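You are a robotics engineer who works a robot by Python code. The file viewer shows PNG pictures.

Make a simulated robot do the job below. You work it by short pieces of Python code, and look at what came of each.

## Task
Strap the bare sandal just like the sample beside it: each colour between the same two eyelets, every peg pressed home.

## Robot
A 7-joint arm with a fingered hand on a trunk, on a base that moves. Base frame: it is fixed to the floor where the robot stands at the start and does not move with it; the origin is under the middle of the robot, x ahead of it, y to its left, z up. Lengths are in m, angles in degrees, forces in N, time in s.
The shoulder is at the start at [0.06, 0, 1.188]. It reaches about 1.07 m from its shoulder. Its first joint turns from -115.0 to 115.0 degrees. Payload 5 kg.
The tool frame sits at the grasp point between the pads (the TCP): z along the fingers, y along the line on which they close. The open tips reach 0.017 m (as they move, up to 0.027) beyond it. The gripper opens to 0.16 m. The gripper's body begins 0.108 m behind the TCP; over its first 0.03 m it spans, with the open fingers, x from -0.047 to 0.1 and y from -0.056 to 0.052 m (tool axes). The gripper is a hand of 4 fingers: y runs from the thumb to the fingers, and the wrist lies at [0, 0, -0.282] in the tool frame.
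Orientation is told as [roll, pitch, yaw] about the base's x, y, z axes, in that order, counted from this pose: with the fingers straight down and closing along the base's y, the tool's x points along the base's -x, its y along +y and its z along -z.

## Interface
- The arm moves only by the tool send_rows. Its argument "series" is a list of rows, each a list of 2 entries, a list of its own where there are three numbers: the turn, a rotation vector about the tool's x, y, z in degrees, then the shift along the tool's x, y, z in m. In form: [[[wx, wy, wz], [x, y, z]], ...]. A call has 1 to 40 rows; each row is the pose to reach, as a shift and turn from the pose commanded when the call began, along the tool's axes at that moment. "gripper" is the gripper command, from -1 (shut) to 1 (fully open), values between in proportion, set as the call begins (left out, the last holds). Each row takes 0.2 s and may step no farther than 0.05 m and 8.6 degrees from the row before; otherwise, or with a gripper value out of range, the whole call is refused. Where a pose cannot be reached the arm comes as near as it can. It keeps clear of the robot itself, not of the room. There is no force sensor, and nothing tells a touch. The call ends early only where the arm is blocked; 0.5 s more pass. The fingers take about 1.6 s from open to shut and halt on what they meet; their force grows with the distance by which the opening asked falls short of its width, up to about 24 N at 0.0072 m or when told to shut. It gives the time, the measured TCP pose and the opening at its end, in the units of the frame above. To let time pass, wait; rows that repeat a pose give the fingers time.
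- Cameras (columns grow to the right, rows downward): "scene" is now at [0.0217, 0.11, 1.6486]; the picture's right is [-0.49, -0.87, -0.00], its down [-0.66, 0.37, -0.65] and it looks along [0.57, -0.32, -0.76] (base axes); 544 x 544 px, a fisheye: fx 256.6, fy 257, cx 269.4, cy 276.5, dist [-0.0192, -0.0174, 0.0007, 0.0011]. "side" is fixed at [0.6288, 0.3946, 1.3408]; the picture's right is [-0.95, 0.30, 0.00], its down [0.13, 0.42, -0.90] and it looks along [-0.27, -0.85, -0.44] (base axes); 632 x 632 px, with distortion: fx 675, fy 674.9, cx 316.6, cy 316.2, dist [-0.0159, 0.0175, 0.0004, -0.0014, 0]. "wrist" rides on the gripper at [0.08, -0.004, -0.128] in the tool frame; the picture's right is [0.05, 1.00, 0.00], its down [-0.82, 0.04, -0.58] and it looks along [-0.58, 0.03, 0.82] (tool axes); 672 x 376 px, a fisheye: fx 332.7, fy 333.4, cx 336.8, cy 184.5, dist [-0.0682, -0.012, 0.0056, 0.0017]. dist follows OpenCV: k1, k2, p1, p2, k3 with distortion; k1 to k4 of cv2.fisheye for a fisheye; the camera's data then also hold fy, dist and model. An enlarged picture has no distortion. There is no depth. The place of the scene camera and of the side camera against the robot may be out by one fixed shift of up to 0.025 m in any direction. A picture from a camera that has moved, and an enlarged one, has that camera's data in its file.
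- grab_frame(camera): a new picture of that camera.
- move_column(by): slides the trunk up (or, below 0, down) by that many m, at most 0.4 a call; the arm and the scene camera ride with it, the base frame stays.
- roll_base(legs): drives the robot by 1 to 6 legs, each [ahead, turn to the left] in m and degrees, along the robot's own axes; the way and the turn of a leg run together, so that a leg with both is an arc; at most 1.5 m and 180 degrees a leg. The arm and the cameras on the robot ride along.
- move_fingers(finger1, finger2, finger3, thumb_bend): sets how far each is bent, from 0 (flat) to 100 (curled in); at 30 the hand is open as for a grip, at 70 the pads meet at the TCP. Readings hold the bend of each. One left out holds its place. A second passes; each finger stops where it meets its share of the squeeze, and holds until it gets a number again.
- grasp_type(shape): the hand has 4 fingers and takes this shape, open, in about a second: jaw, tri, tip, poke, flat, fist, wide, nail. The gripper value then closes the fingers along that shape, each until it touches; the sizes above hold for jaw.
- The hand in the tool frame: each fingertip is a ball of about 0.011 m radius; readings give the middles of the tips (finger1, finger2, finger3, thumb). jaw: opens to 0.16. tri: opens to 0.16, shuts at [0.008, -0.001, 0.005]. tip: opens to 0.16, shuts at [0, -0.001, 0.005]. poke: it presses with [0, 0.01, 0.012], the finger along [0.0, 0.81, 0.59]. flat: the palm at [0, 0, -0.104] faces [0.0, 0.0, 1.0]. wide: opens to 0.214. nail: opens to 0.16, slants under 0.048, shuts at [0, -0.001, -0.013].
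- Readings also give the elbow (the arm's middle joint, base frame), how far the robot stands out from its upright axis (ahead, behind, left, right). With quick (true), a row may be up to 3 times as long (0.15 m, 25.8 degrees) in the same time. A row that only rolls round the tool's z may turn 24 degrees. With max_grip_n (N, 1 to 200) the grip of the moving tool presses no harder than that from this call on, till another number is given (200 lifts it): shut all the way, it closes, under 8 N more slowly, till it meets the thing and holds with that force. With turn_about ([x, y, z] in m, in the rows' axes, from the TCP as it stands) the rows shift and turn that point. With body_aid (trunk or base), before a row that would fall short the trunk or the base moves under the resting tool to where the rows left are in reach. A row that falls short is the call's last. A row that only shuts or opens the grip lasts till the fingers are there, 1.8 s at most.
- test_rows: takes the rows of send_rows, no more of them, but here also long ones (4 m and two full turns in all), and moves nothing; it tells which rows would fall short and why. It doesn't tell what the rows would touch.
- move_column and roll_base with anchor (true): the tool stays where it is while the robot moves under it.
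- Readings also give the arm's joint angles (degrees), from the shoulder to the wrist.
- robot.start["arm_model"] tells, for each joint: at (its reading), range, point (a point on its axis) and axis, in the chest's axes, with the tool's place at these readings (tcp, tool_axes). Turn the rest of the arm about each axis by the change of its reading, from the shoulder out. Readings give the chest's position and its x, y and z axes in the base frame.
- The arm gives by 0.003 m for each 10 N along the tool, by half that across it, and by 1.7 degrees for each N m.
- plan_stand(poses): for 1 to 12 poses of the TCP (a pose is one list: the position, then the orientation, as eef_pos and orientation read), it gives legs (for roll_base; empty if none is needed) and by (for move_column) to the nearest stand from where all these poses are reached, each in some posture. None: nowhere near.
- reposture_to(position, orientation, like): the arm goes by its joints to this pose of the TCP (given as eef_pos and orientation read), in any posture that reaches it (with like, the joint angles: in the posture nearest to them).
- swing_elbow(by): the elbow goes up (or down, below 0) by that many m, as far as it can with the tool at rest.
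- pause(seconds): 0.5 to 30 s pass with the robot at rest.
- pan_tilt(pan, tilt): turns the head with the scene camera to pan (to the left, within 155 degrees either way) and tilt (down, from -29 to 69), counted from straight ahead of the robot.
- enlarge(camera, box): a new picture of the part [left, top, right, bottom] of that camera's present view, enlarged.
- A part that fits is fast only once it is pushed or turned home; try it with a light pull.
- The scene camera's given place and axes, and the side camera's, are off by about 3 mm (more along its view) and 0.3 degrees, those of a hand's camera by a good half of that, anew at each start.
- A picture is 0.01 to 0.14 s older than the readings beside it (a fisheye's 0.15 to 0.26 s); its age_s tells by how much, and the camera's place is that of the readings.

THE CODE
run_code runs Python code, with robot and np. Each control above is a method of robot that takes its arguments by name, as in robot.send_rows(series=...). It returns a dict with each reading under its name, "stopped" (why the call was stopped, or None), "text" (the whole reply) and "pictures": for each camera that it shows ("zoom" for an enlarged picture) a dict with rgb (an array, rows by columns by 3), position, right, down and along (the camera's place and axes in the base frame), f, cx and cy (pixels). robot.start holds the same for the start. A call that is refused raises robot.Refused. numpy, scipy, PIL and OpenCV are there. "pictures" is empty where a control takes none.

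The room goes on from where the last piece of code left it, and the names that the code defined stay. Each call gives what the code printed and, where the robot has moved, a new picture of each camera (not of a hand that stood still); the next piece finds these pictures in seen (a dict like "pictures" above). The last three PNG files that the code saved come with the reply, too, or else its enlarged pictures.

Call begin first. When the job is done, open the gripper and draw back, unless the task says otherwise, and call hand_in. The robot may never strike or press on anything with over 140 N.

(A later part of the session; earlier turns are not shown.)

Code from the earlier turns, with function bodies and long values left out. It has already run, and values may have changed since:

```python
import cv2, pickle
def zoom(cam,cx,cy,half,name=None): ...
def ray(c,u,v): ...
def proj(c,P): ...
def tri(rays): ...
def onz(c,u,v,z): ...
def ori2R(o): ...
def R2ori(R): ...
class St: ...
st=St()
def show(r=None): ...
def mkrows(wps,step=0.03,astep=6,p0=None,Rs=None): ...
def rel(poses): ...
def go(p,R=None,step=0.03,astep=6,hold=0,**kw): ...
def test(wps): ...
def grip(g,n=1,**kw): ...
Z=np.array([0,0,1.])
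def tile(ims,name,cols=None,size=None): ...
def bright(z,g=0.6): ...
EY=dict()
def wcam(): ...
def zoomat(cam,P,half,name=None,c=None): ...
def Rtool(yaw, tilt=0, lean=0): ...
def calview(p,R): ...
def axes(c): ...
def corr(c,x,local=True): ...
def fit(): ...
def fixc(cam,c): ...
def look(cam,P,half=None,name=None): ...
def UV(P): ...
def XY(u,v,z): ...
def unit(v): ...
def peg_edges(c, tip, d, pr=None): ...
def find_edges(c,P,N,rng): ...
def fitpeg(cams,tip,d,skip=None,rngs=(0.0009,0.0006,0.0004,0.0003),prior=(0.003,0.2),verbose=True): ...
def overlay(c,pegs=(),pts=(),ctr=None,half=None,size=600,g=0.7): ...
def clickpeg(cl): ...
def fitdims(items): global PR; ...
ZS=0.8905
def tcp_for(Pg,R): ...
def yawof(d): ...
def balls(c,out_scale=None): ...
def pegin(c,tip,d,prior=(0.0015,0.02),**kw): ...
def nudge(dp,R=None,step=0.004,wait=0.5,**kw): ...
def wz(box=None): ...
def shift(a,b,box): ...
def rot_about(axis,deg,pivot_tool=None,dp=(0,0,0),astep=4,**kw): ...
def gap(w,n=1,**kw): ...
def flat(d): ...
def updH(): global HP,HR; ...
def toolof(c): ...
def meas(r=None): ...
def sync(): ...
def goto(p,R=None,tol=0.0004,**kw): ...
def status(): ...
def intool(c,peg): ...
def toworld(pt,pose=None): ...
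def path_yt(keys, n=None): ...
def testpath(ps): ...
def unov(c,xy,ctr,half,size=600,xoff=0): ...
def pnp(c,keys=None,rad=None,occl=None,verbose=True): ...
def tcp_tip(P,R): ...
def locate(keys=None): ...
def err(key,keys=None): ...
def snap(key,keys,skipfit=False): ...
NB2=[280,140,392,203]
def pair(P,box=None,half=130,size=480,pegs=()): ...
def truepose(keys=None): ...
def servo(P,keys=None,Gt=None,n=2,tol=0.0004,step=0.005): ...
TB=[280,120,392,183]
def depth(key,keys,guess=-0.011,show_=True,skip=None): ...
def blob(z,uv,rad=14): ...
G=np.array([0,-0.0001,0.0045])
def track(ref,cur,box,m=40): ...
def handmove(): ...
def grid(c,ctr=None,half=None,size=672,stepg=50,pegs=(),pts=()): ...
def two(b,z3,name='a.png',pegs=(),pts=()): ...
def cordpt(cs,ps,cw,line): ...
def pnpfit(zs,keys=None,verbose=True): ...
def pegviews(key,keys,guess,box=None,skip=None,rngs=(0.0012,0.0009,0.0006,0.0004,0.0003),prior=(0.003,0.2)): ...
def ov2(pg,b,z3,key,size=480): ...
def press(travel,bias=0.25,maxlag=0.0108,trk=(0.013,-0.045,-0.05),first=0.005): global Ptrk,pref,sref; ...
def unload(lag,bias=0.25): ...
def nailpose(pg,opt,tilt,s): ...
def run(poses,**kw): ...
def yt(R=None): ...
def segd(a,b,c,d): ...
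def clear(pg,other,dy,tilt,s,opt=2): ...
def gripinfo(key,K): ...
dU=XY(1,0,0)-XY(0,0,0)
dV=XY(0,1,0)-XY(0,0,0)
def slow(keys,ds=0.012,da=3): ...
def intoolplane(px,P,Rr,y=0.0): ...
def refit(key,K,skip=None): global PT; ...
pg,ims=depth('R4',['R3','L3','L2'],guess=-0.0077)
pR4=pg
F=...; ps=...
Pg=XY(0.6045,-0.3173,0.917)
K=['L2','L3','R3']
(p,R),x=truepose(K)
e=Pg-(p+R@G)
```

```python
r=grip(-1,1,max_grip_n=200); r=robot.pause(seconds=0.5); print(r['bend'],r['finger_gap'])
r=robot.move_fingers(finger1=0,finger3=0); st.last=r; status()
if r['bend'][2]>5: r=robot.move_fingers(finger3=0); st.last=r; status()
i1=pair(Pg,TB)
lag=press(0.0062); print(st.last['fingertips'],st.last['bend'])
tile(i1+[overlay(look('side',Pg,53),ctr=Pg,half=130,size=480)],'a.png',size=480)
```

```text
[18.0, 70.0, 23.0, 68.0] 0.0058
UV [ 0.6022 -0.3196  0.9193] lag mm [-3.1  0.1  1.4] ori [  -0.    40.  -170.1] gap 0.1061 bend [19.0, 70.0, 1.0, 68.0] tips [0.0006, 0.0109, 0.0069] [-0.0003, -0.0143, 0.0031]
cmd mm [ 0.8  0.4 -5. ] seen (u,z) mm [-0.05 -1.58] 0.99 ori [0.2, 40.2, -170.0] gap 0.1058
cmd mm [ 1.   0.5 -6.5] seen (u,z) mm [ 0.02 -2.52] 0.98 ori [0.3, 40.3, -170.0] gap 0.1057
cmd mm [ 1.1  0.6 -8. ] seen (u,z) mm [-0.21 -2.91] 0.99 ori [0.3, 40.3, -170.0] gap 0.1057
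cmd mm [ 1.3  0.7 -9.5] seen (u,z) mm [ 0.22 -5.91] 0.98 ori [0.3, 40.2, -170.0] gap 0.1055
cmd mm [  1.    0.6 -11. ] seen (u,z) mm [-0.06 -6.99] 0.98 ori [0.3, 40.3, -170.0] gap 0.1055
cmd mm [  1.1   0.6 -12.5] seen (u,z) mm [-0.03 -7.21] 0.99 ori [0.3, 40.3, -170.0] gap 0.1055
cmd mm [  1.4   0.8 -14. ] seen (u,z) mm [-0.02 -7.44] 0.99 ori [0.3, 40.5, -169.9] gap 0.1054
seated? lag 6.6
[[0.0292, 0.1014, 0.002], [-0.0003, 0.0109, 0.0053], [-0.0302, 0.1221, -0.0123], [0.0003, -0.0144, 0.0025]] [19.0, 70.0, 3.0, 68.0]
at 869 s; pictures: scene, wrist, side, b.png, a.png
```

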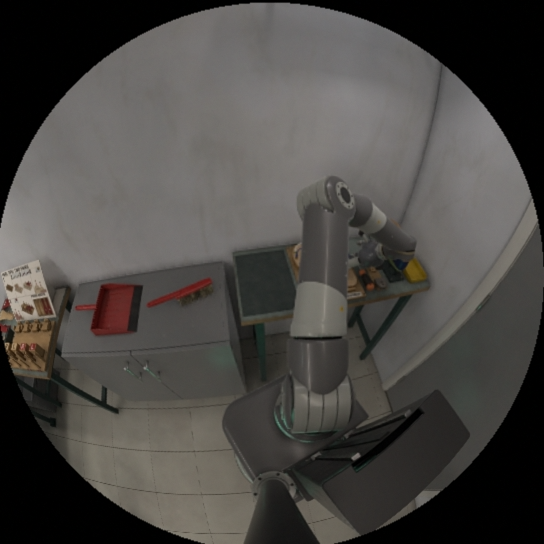

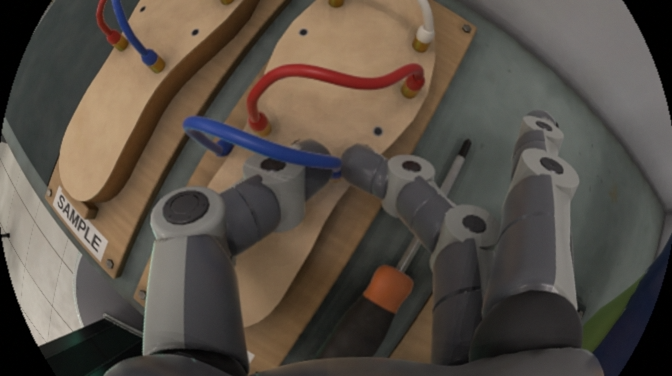

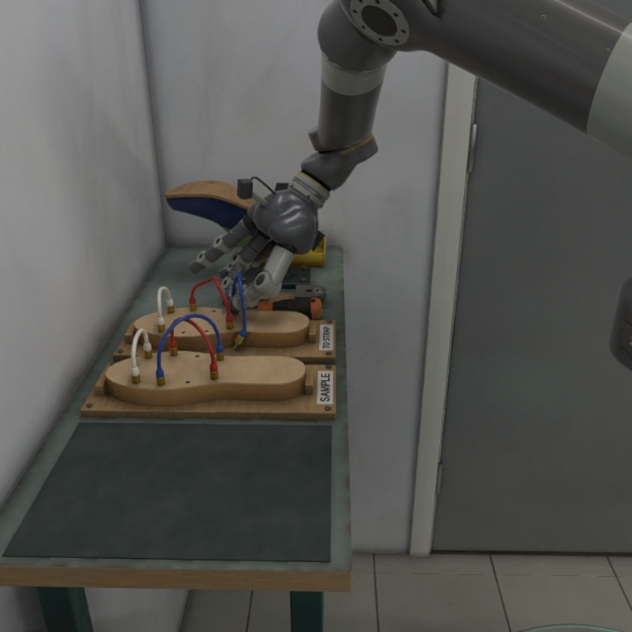

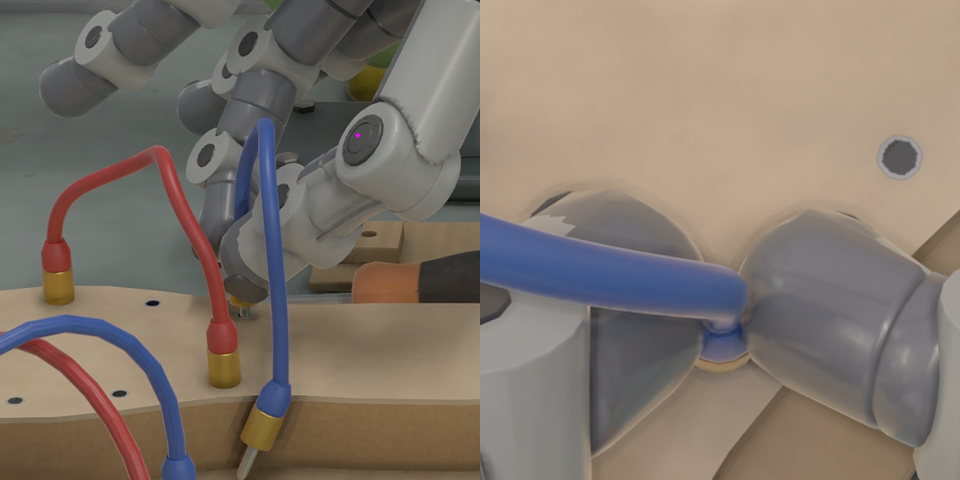

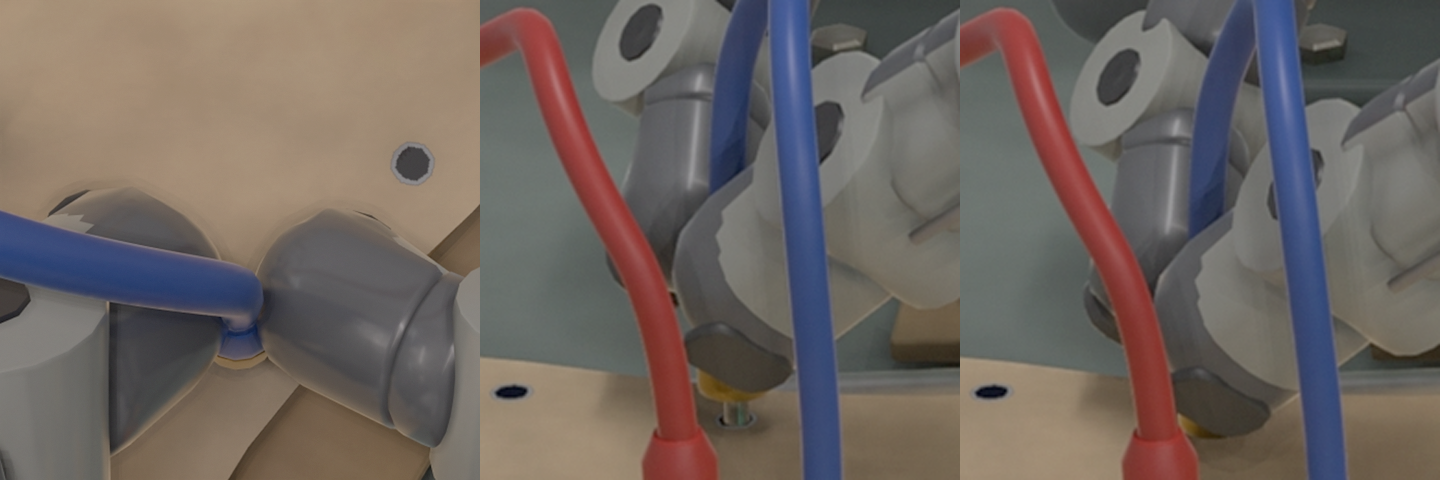

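```python
unload(lag-0.0005)
r=robot.move_fingers(finger2=66,thumb_bend=66); st.last=r
r=nudge(0.003*Z,step=0.002)
r=nudge(-0.030*F+0.003*Z,step=0.005)
r=nudge(-0.018*dU+0.025*Z,step=0.01); status()
pg,ims=depth('R4',['L3','R3','L2'],guess=-0.0125)
tile(ims,'a.png',size=480)
b=look('wrist',XY(0.585,-0.265,0.92),90); z3=look('side',XY(0.585,-0.255,0.915),53)
two(b,z3,'b.png')
```

```text
UV [ 0.5583 -0.3335  0.942 ] lag mm [-3.4 -0.5  1.7] ori [  -0.1   40.1 -170. ] gap 0.1115 bend [19.0, 66.0, 0.0, 66.0] tips [-0.0007, 0.0188, 0.0061] [-0.0002, -0.0194, 0.0039]
pnp [['L3', 'R3']] maxres 0.3 dx mm [ 0.4  0.1 -1.2]
fit n [39, 40] med res px 0.26 tipUV [ 0.6034 -0.317   0.8771] dUV [-0.0106 -0.0003 -0.9999]
tip-eyelet [ -0.6181   0.2122 -13.4168]
at 877 s; pictures: scene, wrist, side, a.png, b.png
```

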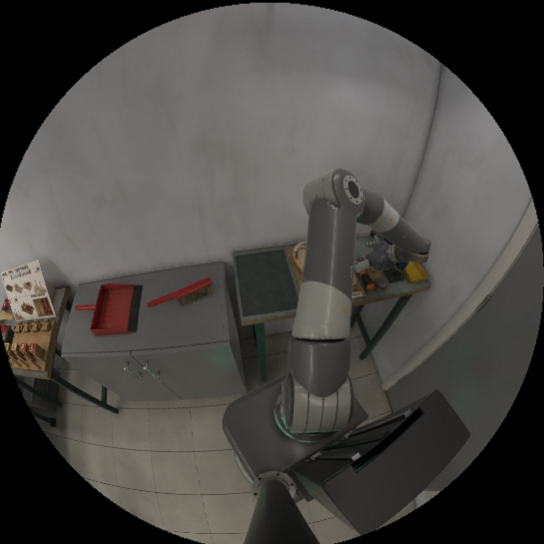

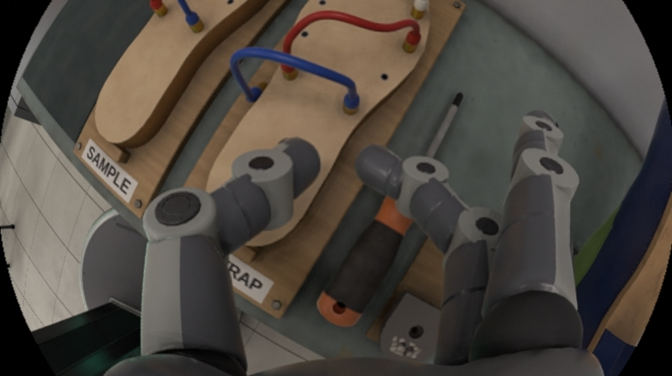

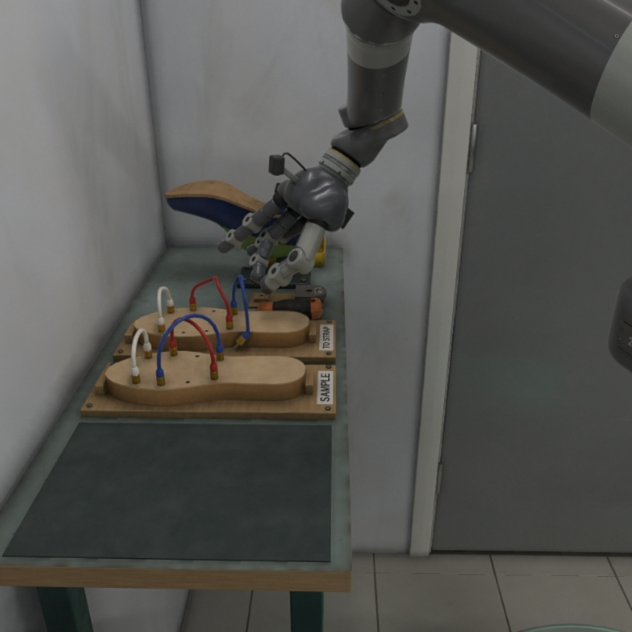

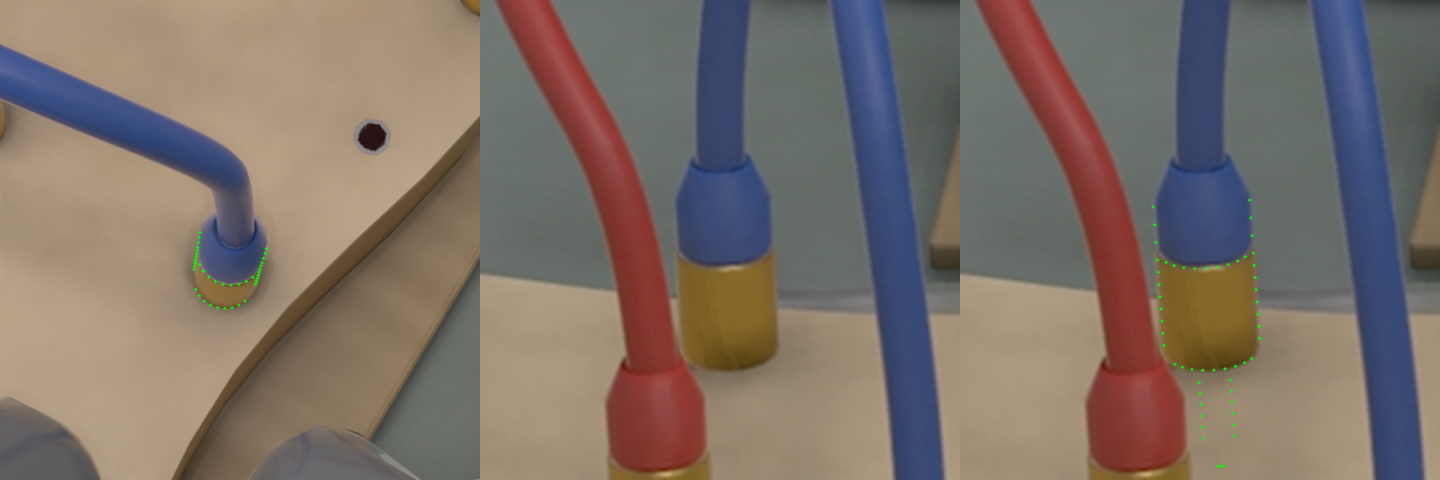

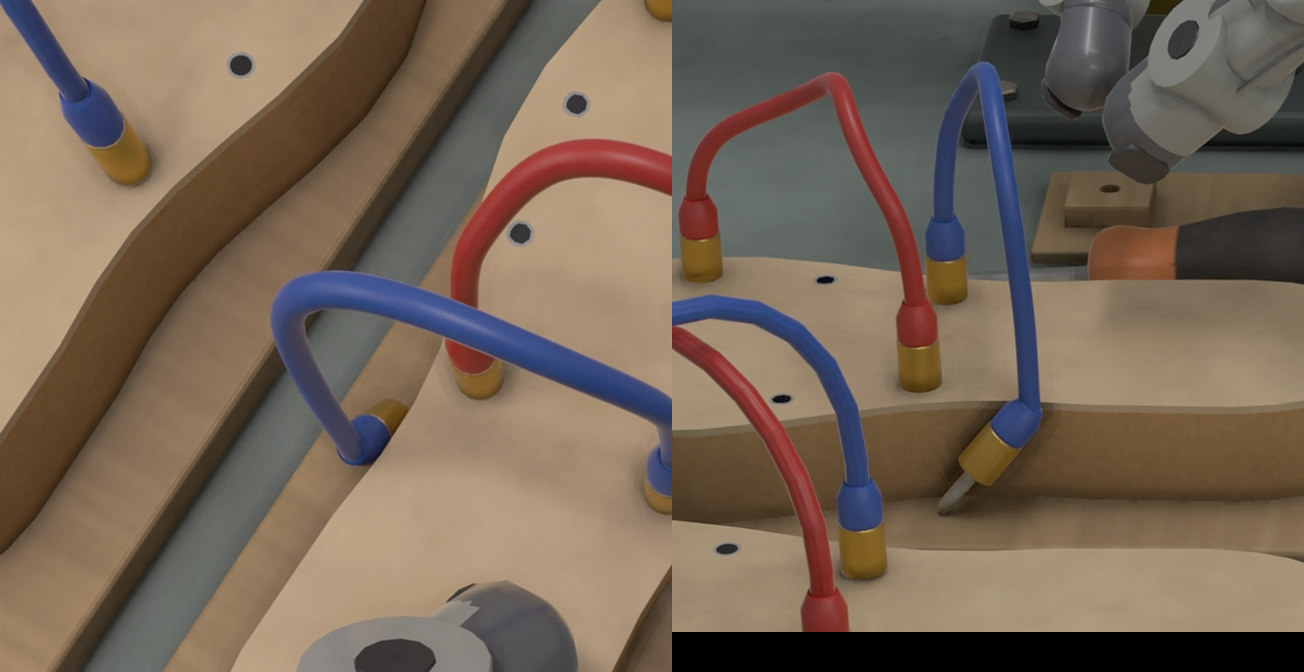

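```python
x,ze=locate(['L3','R3']); bc=corr(b,x)
lineB=[(360,460),(335,420),(310,380),(290,330),(295,298),(330,285),(380,292),(440,315),(500,345),(580,380),(640,402),(668,425),(668,455)]
cb=[]
for ps_,ln in [((358,412),lineB[:3]),((357,385),lineB[:3]),((355,355),lineB[:4]),((353,325),lineB[:4]),((345,260),lineB[:5]),((336,190),lineB[2:7]),((324,120),lineB[3:9]),((313,72),lineB[6:]),((295,95),lineB[8:]),((278,150),lineB[9:])]:
    P,e,q=cordpt(z3,ps_,bc,ln); cb.append(P); print('blue',ps_,UV(P),round(e*1000,2),q.round())
cb.append(EY['R4']+0.0222*Z); print('len',sum(np.linalg.norm(a-b_) for a,b_ in zip(cb[:-1],cb[1:])))
lineR=[(470,350),(463,290),(475,235),(510,190),(555,163),(610,157),(670,172)]
cr=[]
for ps_ in [(245,303),(238,250),(218,200),(190,150),(172,100)]:
    P,e,q=cordpt(z3,ps_,bc,lineR); cr.append(P); print('red',ps_,UV(P),round(e*1000,2),q.round())
```

```text
pnp [['L3', 'R3']] maxres 0.3 dx mm [ 0.4  0.1 -1.2]
blue (358, 412) [ 0.5763 -0.2567  0.8893] 0.03 [357. 454.]
blue (357, 385) [ 0.5762 -0.257   0.8964] 0.03 [350. 443.]
blue (355, 355) [ 0.5763 -0.2571  0.9044] 0.02 [340. 428.]
blue (353, 325) [ 0.5764 -0.257   0.9123] 0.0 [330. 412.]
blue (345, 260) [ 0.5774 -0.2566  0.9294] 0.01 [304. 366.]
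blue (336, 190) [ 0.579  -0.2591  0.9462] 0.01 [292. 318.]
blue (324, 120) [ 0.5821 -0.2681  0.9599] 0.03 [329. 285.]
blue (313, 72) [ 0.5884 -0.2982  0.9592] 0.01 [533. 359.]
blue (295, 95) [ 0.5958 -0.3167  0.9451] 0.01 [664. 422.]
blue (278, 150) [ 0.6007 -0.3158  0.9308] 0.01 [668. 428.]
len 0.16267201814175053
red (245, 303) [ 0.6038 -0.2706  0.9111] 0.03 [468. 333.]
red (238, 250) [ 0.6047 -0.2711  0.9249] 0.02 [463. 294.]
red (218, 200) [ 0.6089 -0.2724  0.9373] 0.05 [474. 239.]
red (190, 150) [ 0.6157 -0.278   0.9477] 0.05 [519. 184.]
red (172, 100) [ 0.621  -0.2887  0.9558] 0.01 [595. 159.]
at 877 s; pictures: 2410_zoom.png
```

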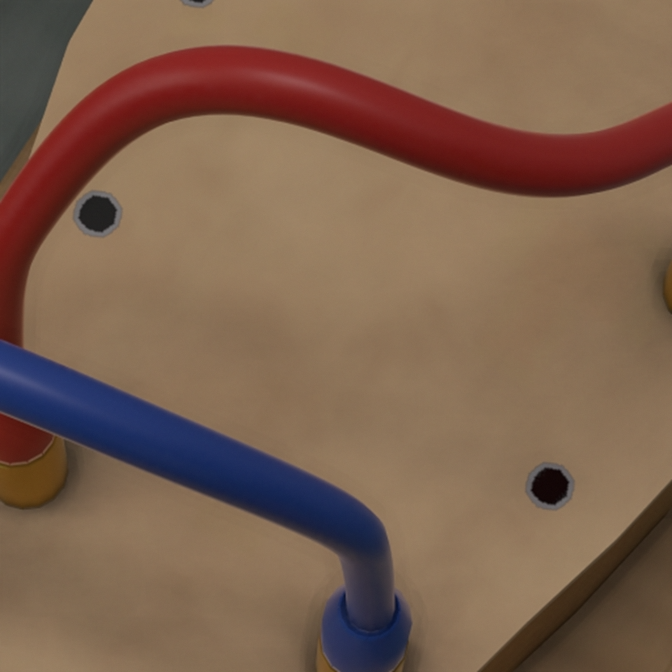

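```python
Rc=Rtool(163,-42); Fc=flat(Rc[:,2]); Pc=XY(0.5763,-0.2571,0.9058)
ps=slow([(st.p,190,-40),(XY(0.525,-0.305,0.96),178,-40),(tcp_for(Pc-0.05*Fc+0.03*Z,Rc),163,-42),(tcp_for(Pc-0.024*Fc+0.007*Z,Rc),163,-42)],ds=0.010,da=4)
if testpath(ps):
    r=run(ps,gripper=0.016/0.08-1,max_grip_n=5); st.last=robot.pause(seconds=0.5); status(); print(st.last['elbow'])
    K=['L2','L3','R3']
    (p,R),x=truepose(K); print(UV(Pc-(p+R@G))*1000)
    b=corr(wz([240,70,432,262]),x); z3=look('side',Pc,53)
    two(b,z3,'a.png',pts=[EY[k] for k in K]+[Pc,cb[0]])
```

```text
every row is in reach
fingertips at the last pose, as now bent (base frame): [[0.426, -0.528, 0.934], [0.432, -0.443, 0.911], [0.365, -0.535, 0.907], [0.442, -0.405, 0.912]]
UV [ 0.5481 -0.2589  0.9156] lag mm [-1.1 -0.3  1.9] ori [  0.4  42.2 163.3] gap 0.0165 bend [2.0, 66.0, 1.0, 66.0] tips [-0.0007, 0.0188, 0.0061] [-0.0002, -0.0194, 0.0039]
[0.3491, -0.1093, 1.4081]
pnp [['L2', 'L3']] maxres 0.1 dx mm [ 0.2 -1.1 -0.7]
[23.9523  1.7317 -7.2812]
at 881 s; pictures: scene, wrist, side, a.png
```

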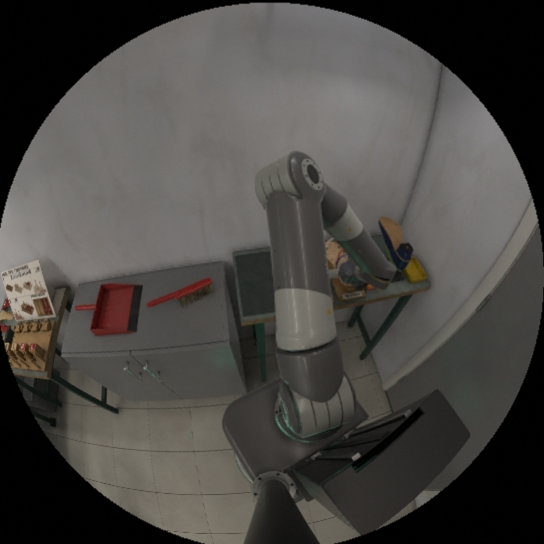

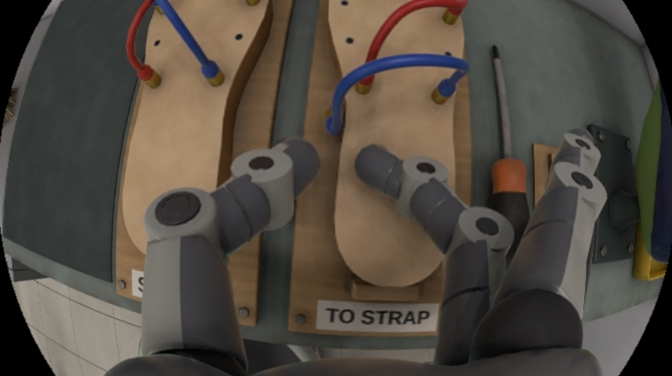

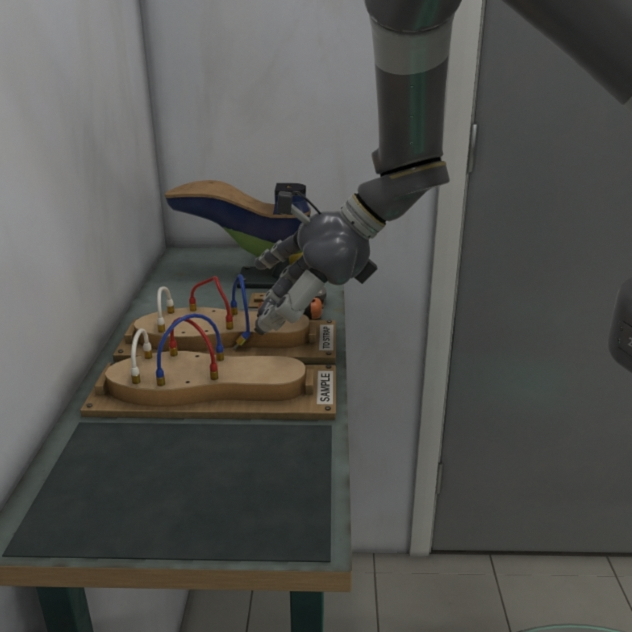

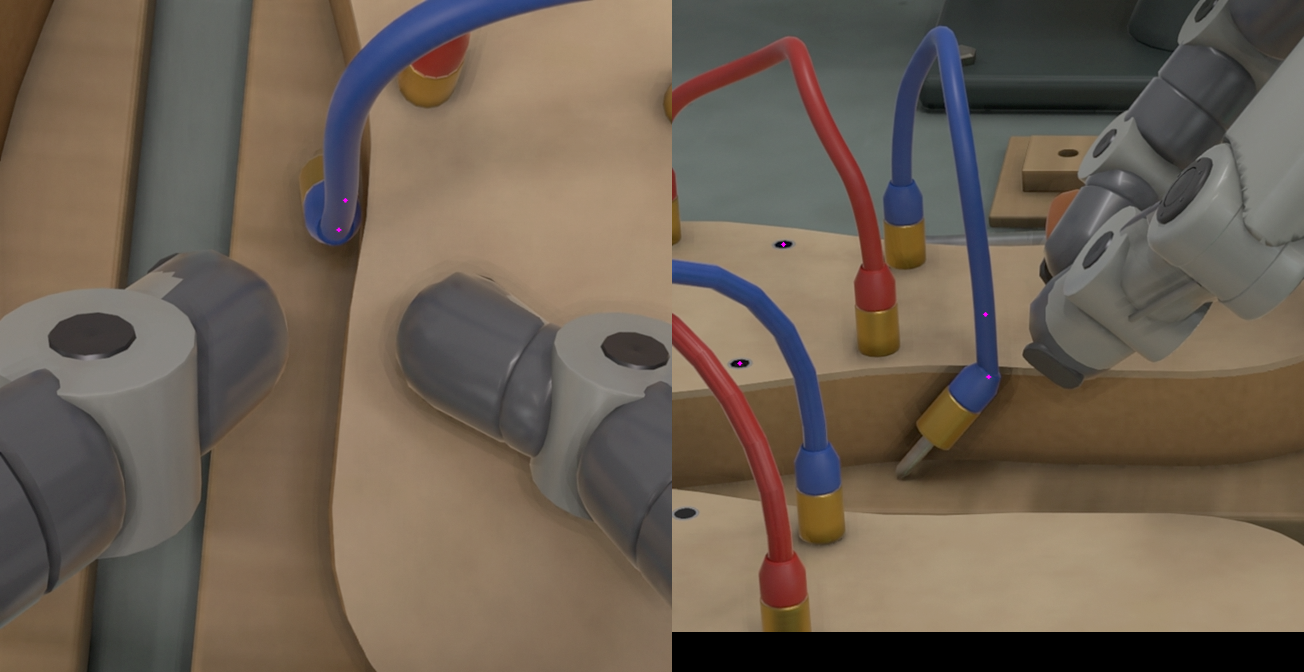

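```python
r=nudge(0.022*Fc+0.0003*dV-0.005*Z,step=0.004)
x=servo(Pc+0.001*Z,K)
i1=pair(Pc,TB,size=400)
r=gap(0.008); status()
r=nudge(0.016*dV,step=0.002); status()
(p,R),x=truepose(K); g0=p+R@G; print('pinch',UV(g0))
b=corr(wz(TB),x); z3=look('side',g0,53)
tile(i1+[overlay(b,size=400),overlay(z3,ctr=g0-0.01*Z,half=130,size=400)],'a.png',size=400)
```

```text
pnp [['L2', 'L3', 'R3']] maxres 0.7 dx mm [ 0.9  0.  -0.6]
servo err [ 1.68  0.43 -1.59]
pnp [['L2', 'L3', 'R3']] maxres 0.4 dx mm [ 0.9 -0.6  0.2]
servo err [ 0.05  0.9  -0.08]
pnp [['L2', 'L3', 'R3']] maxres 0.5 dx mm [-0.1 -1.  -2. ]
servo err [-0.12 -0.07  0.06]
UV [ 0.5725 -0.2576  0.908 ] lag mm [-1.8  0.7  2.8] ori [  0.3  42.2 163.1] gap 0.0076 bend [1.0, 68.0, 2.0, 68.0] tips [0.0002, 0.014, 0.0058] [0.0, -0.0161, 0.0043]
UV [ 0.5718 -0.2404  0.9095] lag mm [-1.1 -0.5  1.3] ori [  0.3  42.2 163.2] gap 0.0076 bend [1.0, 68.0, 2.0, 68.0] tips [0.0002, 0.014, 0.0058] [0.0, -0.0161, 0.0043]
pnp [['L2', 'L3', 'R3']] maxres 0.4 dx mm [ 0.7 -0.6 -0.5]
pinch [ 0.5757 -0.2409  0.9068]
at 889 s; pictures: scene, wrist, side, a.png
```

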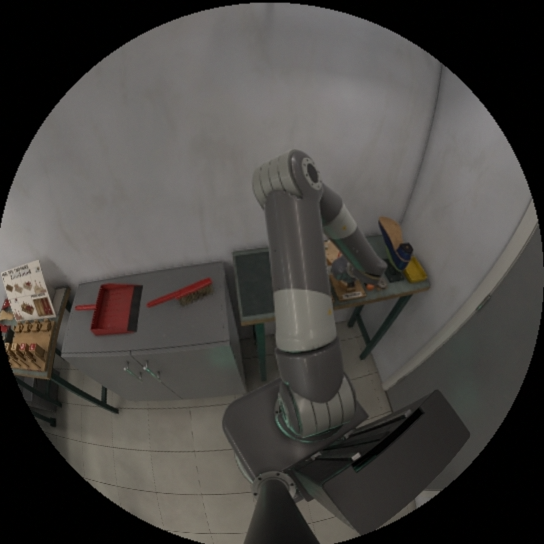

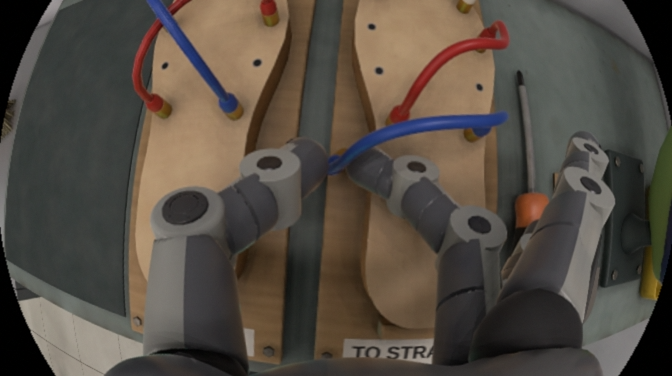

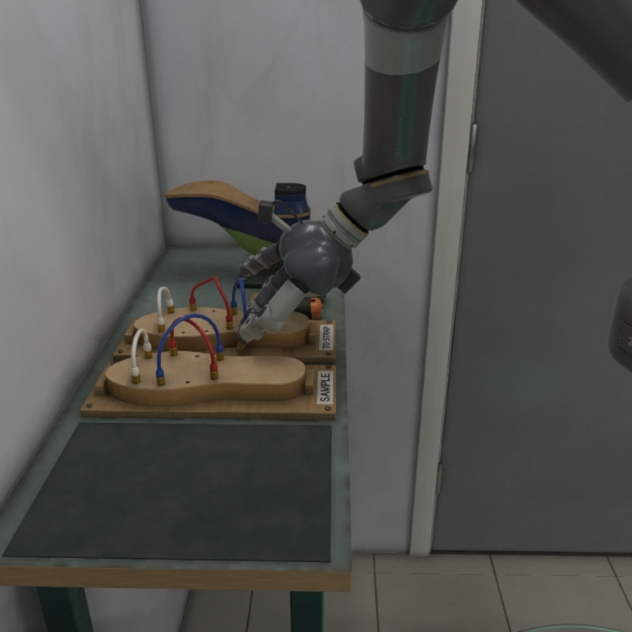

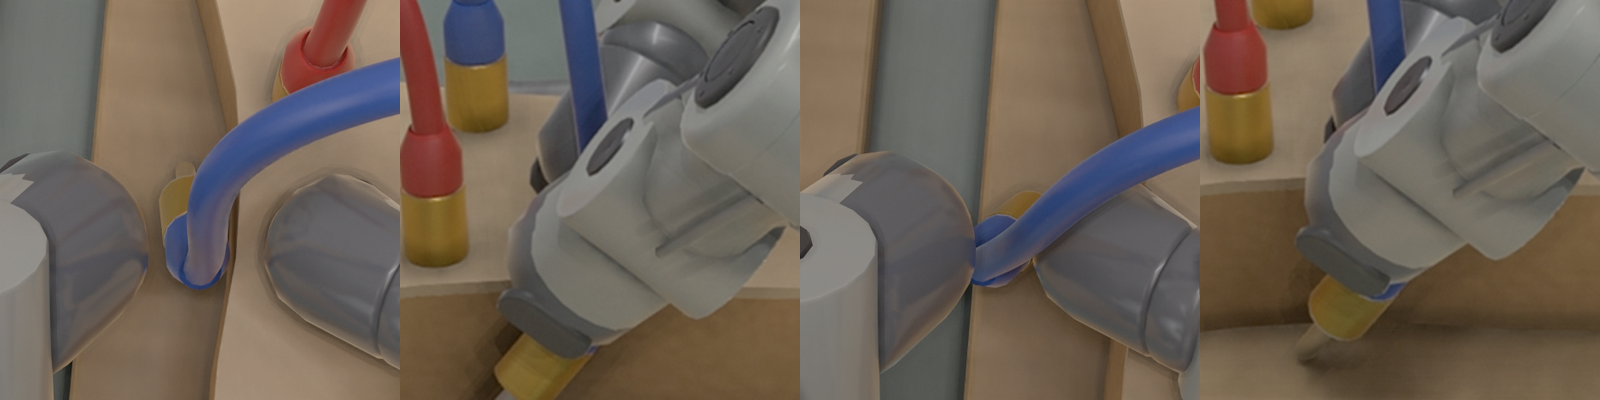

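```python
r=nudge(0.003*dV-0.0052*Z,step=0.0015); status()
(p,R),x=truepose(K); g0=p+R@G; print('pinch',UV(g0))
i1=[overlay(wz(TB),size=400)]
r=grip(0.002/0.08-1,1,max_grip_n=5); st.last=robot.pause(seconds=0.5); status()
i1.append(overlay(wz(TB),size=400))
r=nudge(0.02*Z,step=0.004); r=nudge(0.028*Z-0.002*dV,step=0.005,wait=1.0); status()
p,R=meas()
tile(i1+pair(p-0.02*Z,NB2,size=400),'a.png',size=400)
```

```text
UV [ 0.573  -0.237   0.9043] lag mm [-2.3 -0.8  1.3] ori [  0.4  42.3 163.1] gap 0.0076 bend [1.0, 68.0, 2.0, 68.0] tips [0.0002, 0.014, 0.0058] [0.0, -0.0161, 0.0043]
pnp [['L2', 'L3', 'R3']] maxres 0.7 dx mm [ 1.4 -0.3 -0.6]
pinch [ 0.5765 -0.2382  0.9017]
UV [ 0.5731 -0.2371  0.9043] lag mm [-2.3 -0.8  1.3] ori [  0.4  42.3 163.1] gap 0.0 bend [13.0, 69.0, 15.0, 70.0] tips [0.0001, 0.0119, 0.0072] [0.0002, -0.0127, 0.0059]
UV [ 0.574  -0.2394  0.9511] lag mm [-3.3 -0.5  2.5] ori [  0.3  42.2 163.2] gap 0.0 bend [23.0, 69.0, 23.0, 70.0] tips [-0.0003, 0.0118, 0.0083] [0.0002, -0.0127, 0.0059]
at 897 s; pictures: scene, wrist, side, a.png
```

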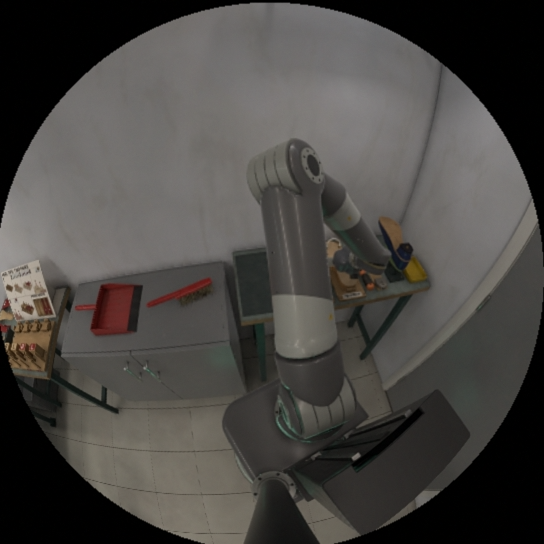

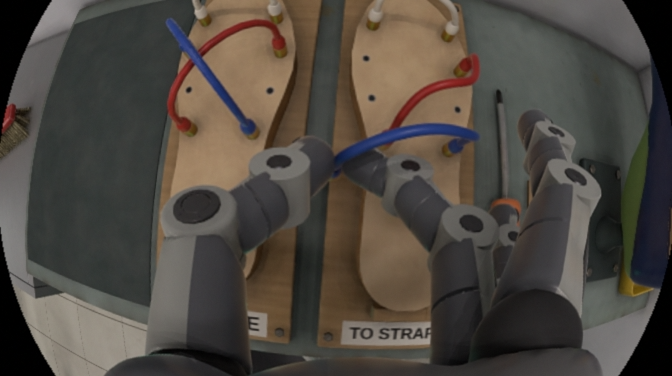

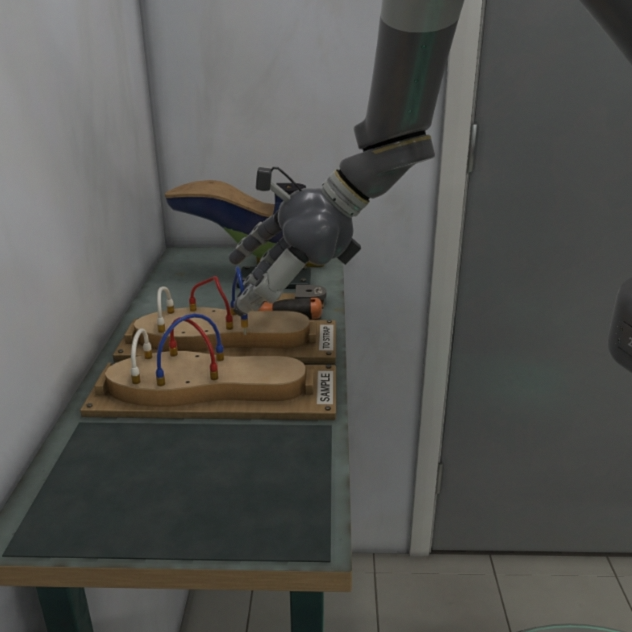

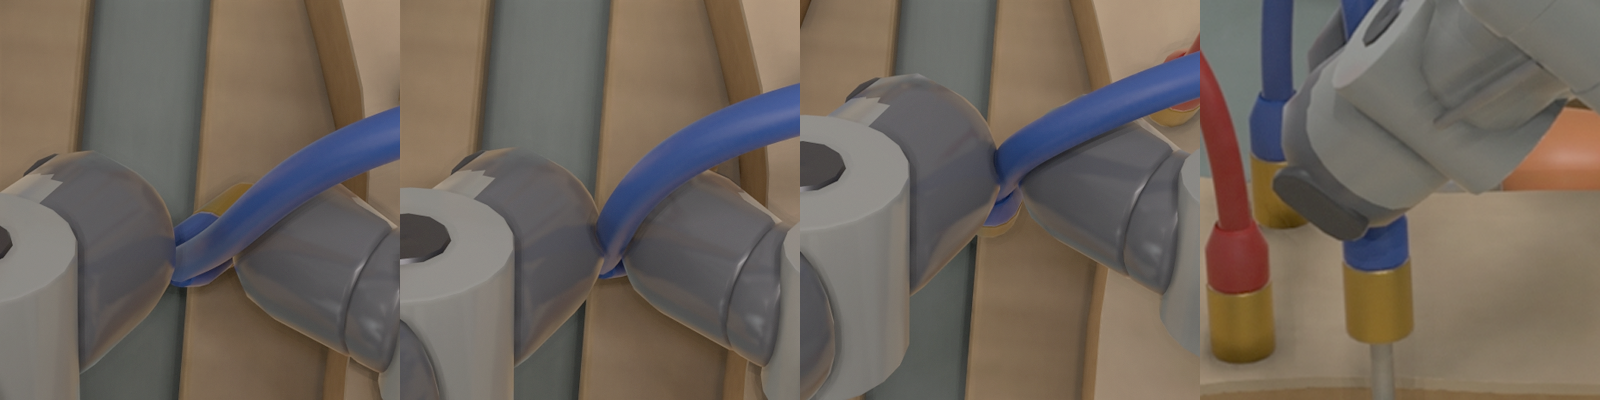

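```python
(p,R),x=truepose(K); g0=p+R@G
b=corr(wz(NB2),x); z3=look('side',g0-0.025*Z,53)
pg=fitpeg([b,z3],g0-0.047*Z,-Z,rngs=(0.003,0.002,0.0012,0.0009,0.0006,0.0004),skip=[('pin','tip'),()],prior=(0.005,0.1)); print('pinch',UV(g0),'hang',UV(pg[0]-g0)*1000)
i0=overlay(z3,[pg],size=480)
def wp(u,v,h,yaw,tilt): return (tcp_for(XY(u,v,ZS+h),Rtool(yaw,tilt))+st.off,yaw,tilt)
ps=slow([(st.p,163,-42),wp(0.585,-0.240,0.088,156,-42),wp(0.612,-0.238,0.090,135,-40)],ds=0.005,da=3)
ps2=slow([wp(0.612,-0.238,0.090,135,-40),wp(0.645,-0.243,0.085,112,-37)],ds=0.005,da=3)
ps3=slow([wp(0.645,-0.243,0.085,112,-37),wp(0.666,-0.254,0.066,97,-35)],ds=0.005,da=3)
if testpath(ps+ps2+ps3):
    r=run(ps); st.last=robot.pause(seconds=0.5); i1=overlay(look('side',XY(0.625,-0.27,0.94),70),size=480)
    r=run(ps2); st.last=robot.pause(seconds=0.5); status(); print(st.last['elbow'])
    tile([i0,i1,overlay(look('side',XY(0.625,-0.27,0.94),70),size=480)],'a.png',size=480)
```

```text
pnp [['L2', 'L3', 'R3']] maxres 0.4 dx mm [ 0.1  0.7 -1.5]
fit n [16, 22] med res px 0.64 tipUV [ 0.5783 -0.2377  0.906 ] dUV [ 0.0198 -0.0419 -0.9989]
pinch [ 0.5762 -0.2393  0.9491] hang [  2.1537   1.6512 -43.1218]
every row is in reach
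fingertips at the last pose, as now bent (base frame): [[0.452, -0.492, 0.974], [0.536, -0.46, 0.952], [0.445, -0.443, 0.939], [0.56, -0.456, 0.953]]
UV [ 0.6444 -0.2388  0.9778] lag mm [-1.2 -2.2  1.3] ori [ -0.   37.2 112.3] gap 0.0 bend [23.0, 69.0, 23.0, 70.0] tips [-0.0003, 0.0118, 0.0083] [0.0002, -0.0127, 0.0059]
[0.2965, -0.0484, 1.4743]
at 904 s; pictures: scene, wrist, side, a.png
```

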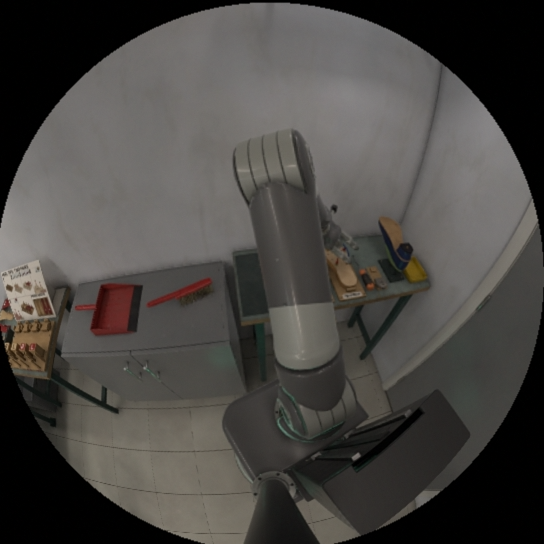

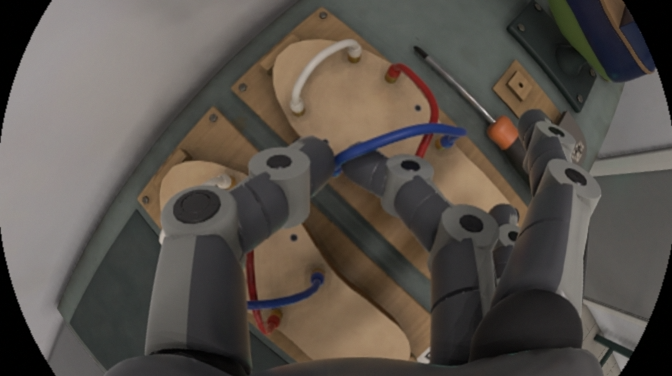

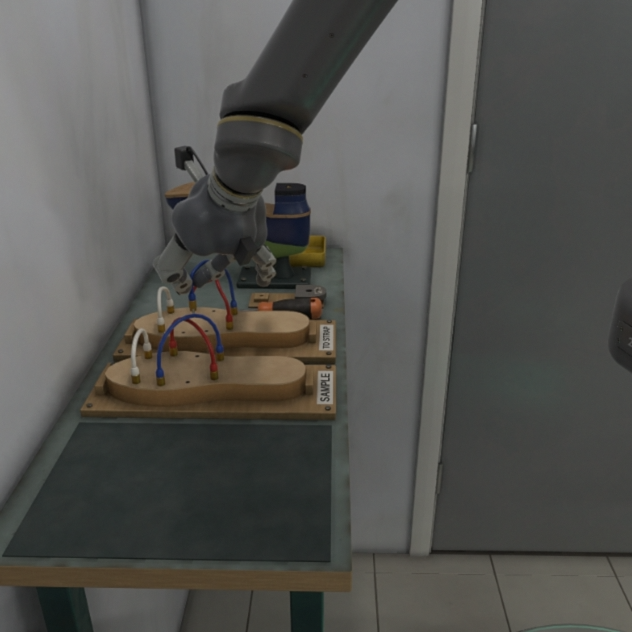

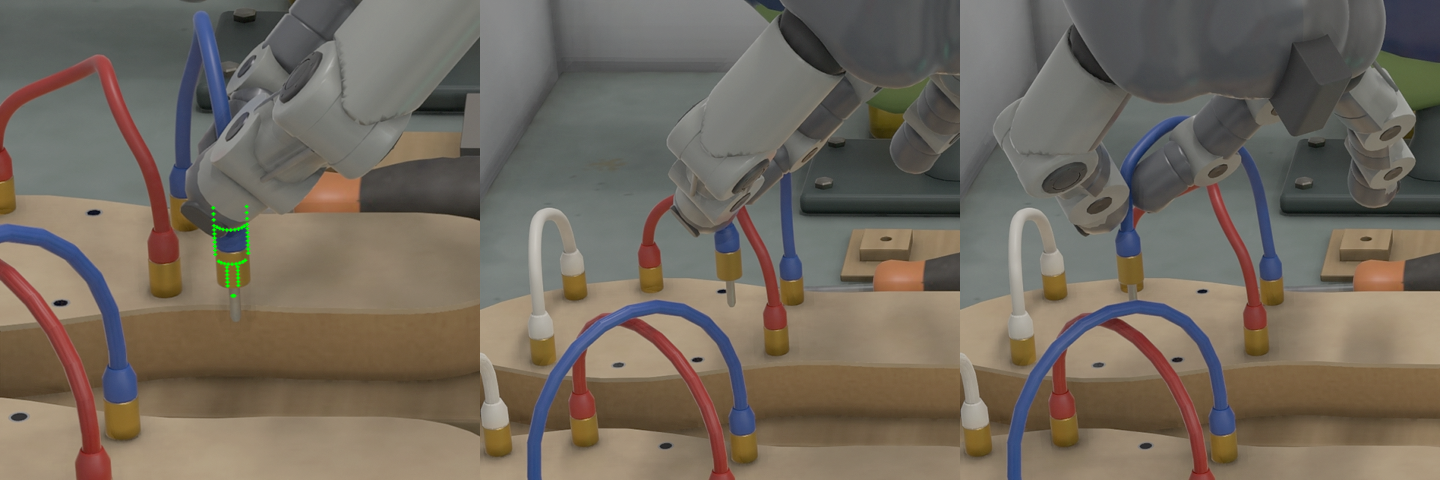

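```python
r=run(ps3); st.last=robot.pause(seconds=1.0); status(); print(st.last['elbow'])
c=fixc('wrist',robot.grab_frame(camera='wrist')['pictures']['wrist'])
b=wz([250,60,450,260]); z3=look('side',EY['L2']+0.035*Z,53)
two(b,z3,'a.png',pts=[EY[k] for k in ['L2','L3','R3']])
```

```text
UV [ 0.6657 -0.2506  0.9587] lag mm [-1.  -1.1  1.4] ori [-0.2 35.  97.1] gap 0.0 bend [23.0, 69.0, 23.0, 70.0] tips [-0.0003, 0.0118, 0.0083] [0.0002, -0.0127, 0.0059]
[0.3374, -0.0524, 1.4364]
at 907 s; pictures: scene, wrist, side, a.png
```

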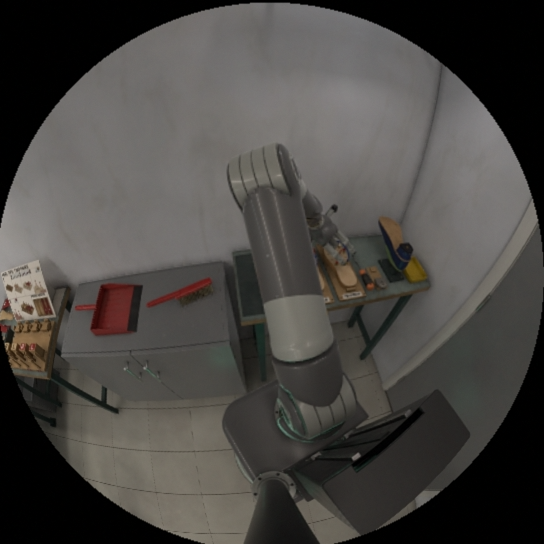

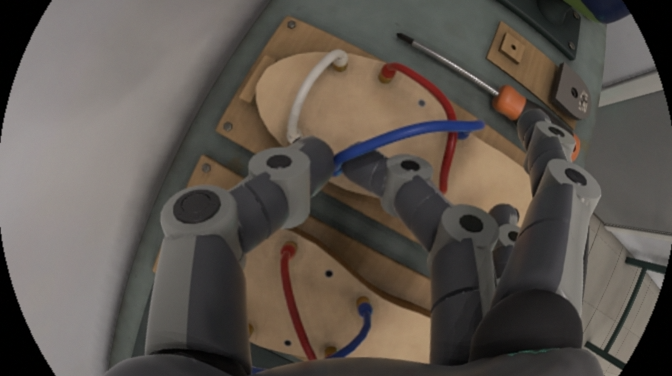

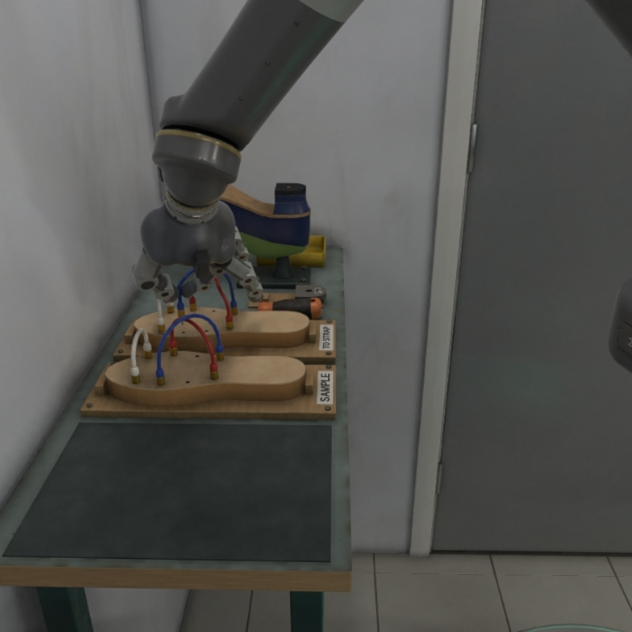

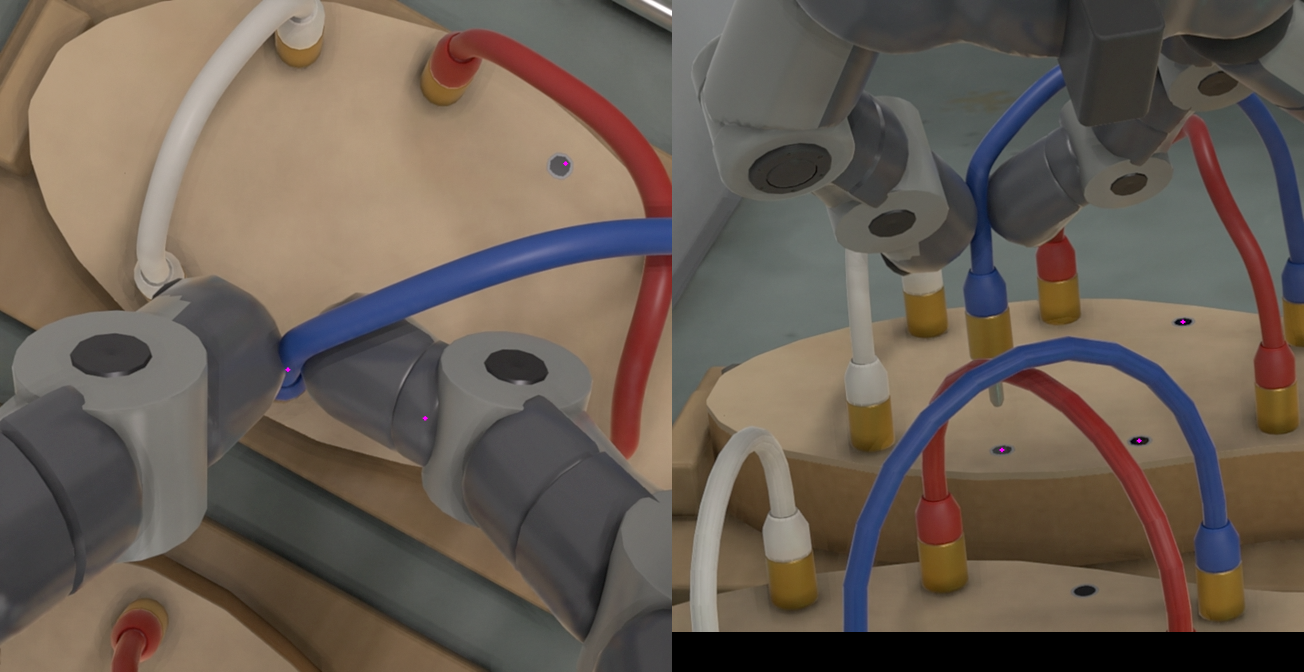

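```python
x,ze=locate(['R3']); b=corr(wz([280,140,392,203]),x); z3=look('side',EY['L2']+0.025*Z,53)
o,d=ray(z3,*proj(z3,onz(look('side',EY['L2']+0.035*Z,53),997-672,406,ZS+0.014)))
t=o+d*((-0.2535-UV(o)[1])/UV(o+d)[1].__sub__(UV(o)[1])); print(UV(t))
pg=fitpeg([z3],t,-Z,rngs=(0.0012,0.0009,0.0006,0.0004),prior=(0.001,0.05))
ring=[pg[0]-s*pg[1]+rr*(np.cos(a)*dU+np.sin(a)*dV) for s,rr in ((0.013,0.005),(0.030,0.0048)) for a in np.linspace(0,2*np.pi,28,endpoint=False)]
tile([overlay(b,pts=ring+[EY['L2']],size=672),cv2.copyMakeBorder(overlay(z3,[pg],[EY['L2']],size=632),0,40,0,0,0)],'a.png',size=672)
```

```text
pnp [['R3']] maxres 0.0 dx mm [ 0.9 -0.3 -0.3]
[ 0.6675 -0.2535  0.903 ]
fit n [51] med res px 0.18 tipUV [ 0.6675 -0.2536  0.9033] dUV [-0.0136  0.0215 -0.9997]
at 907 s; pictures: a.png
```

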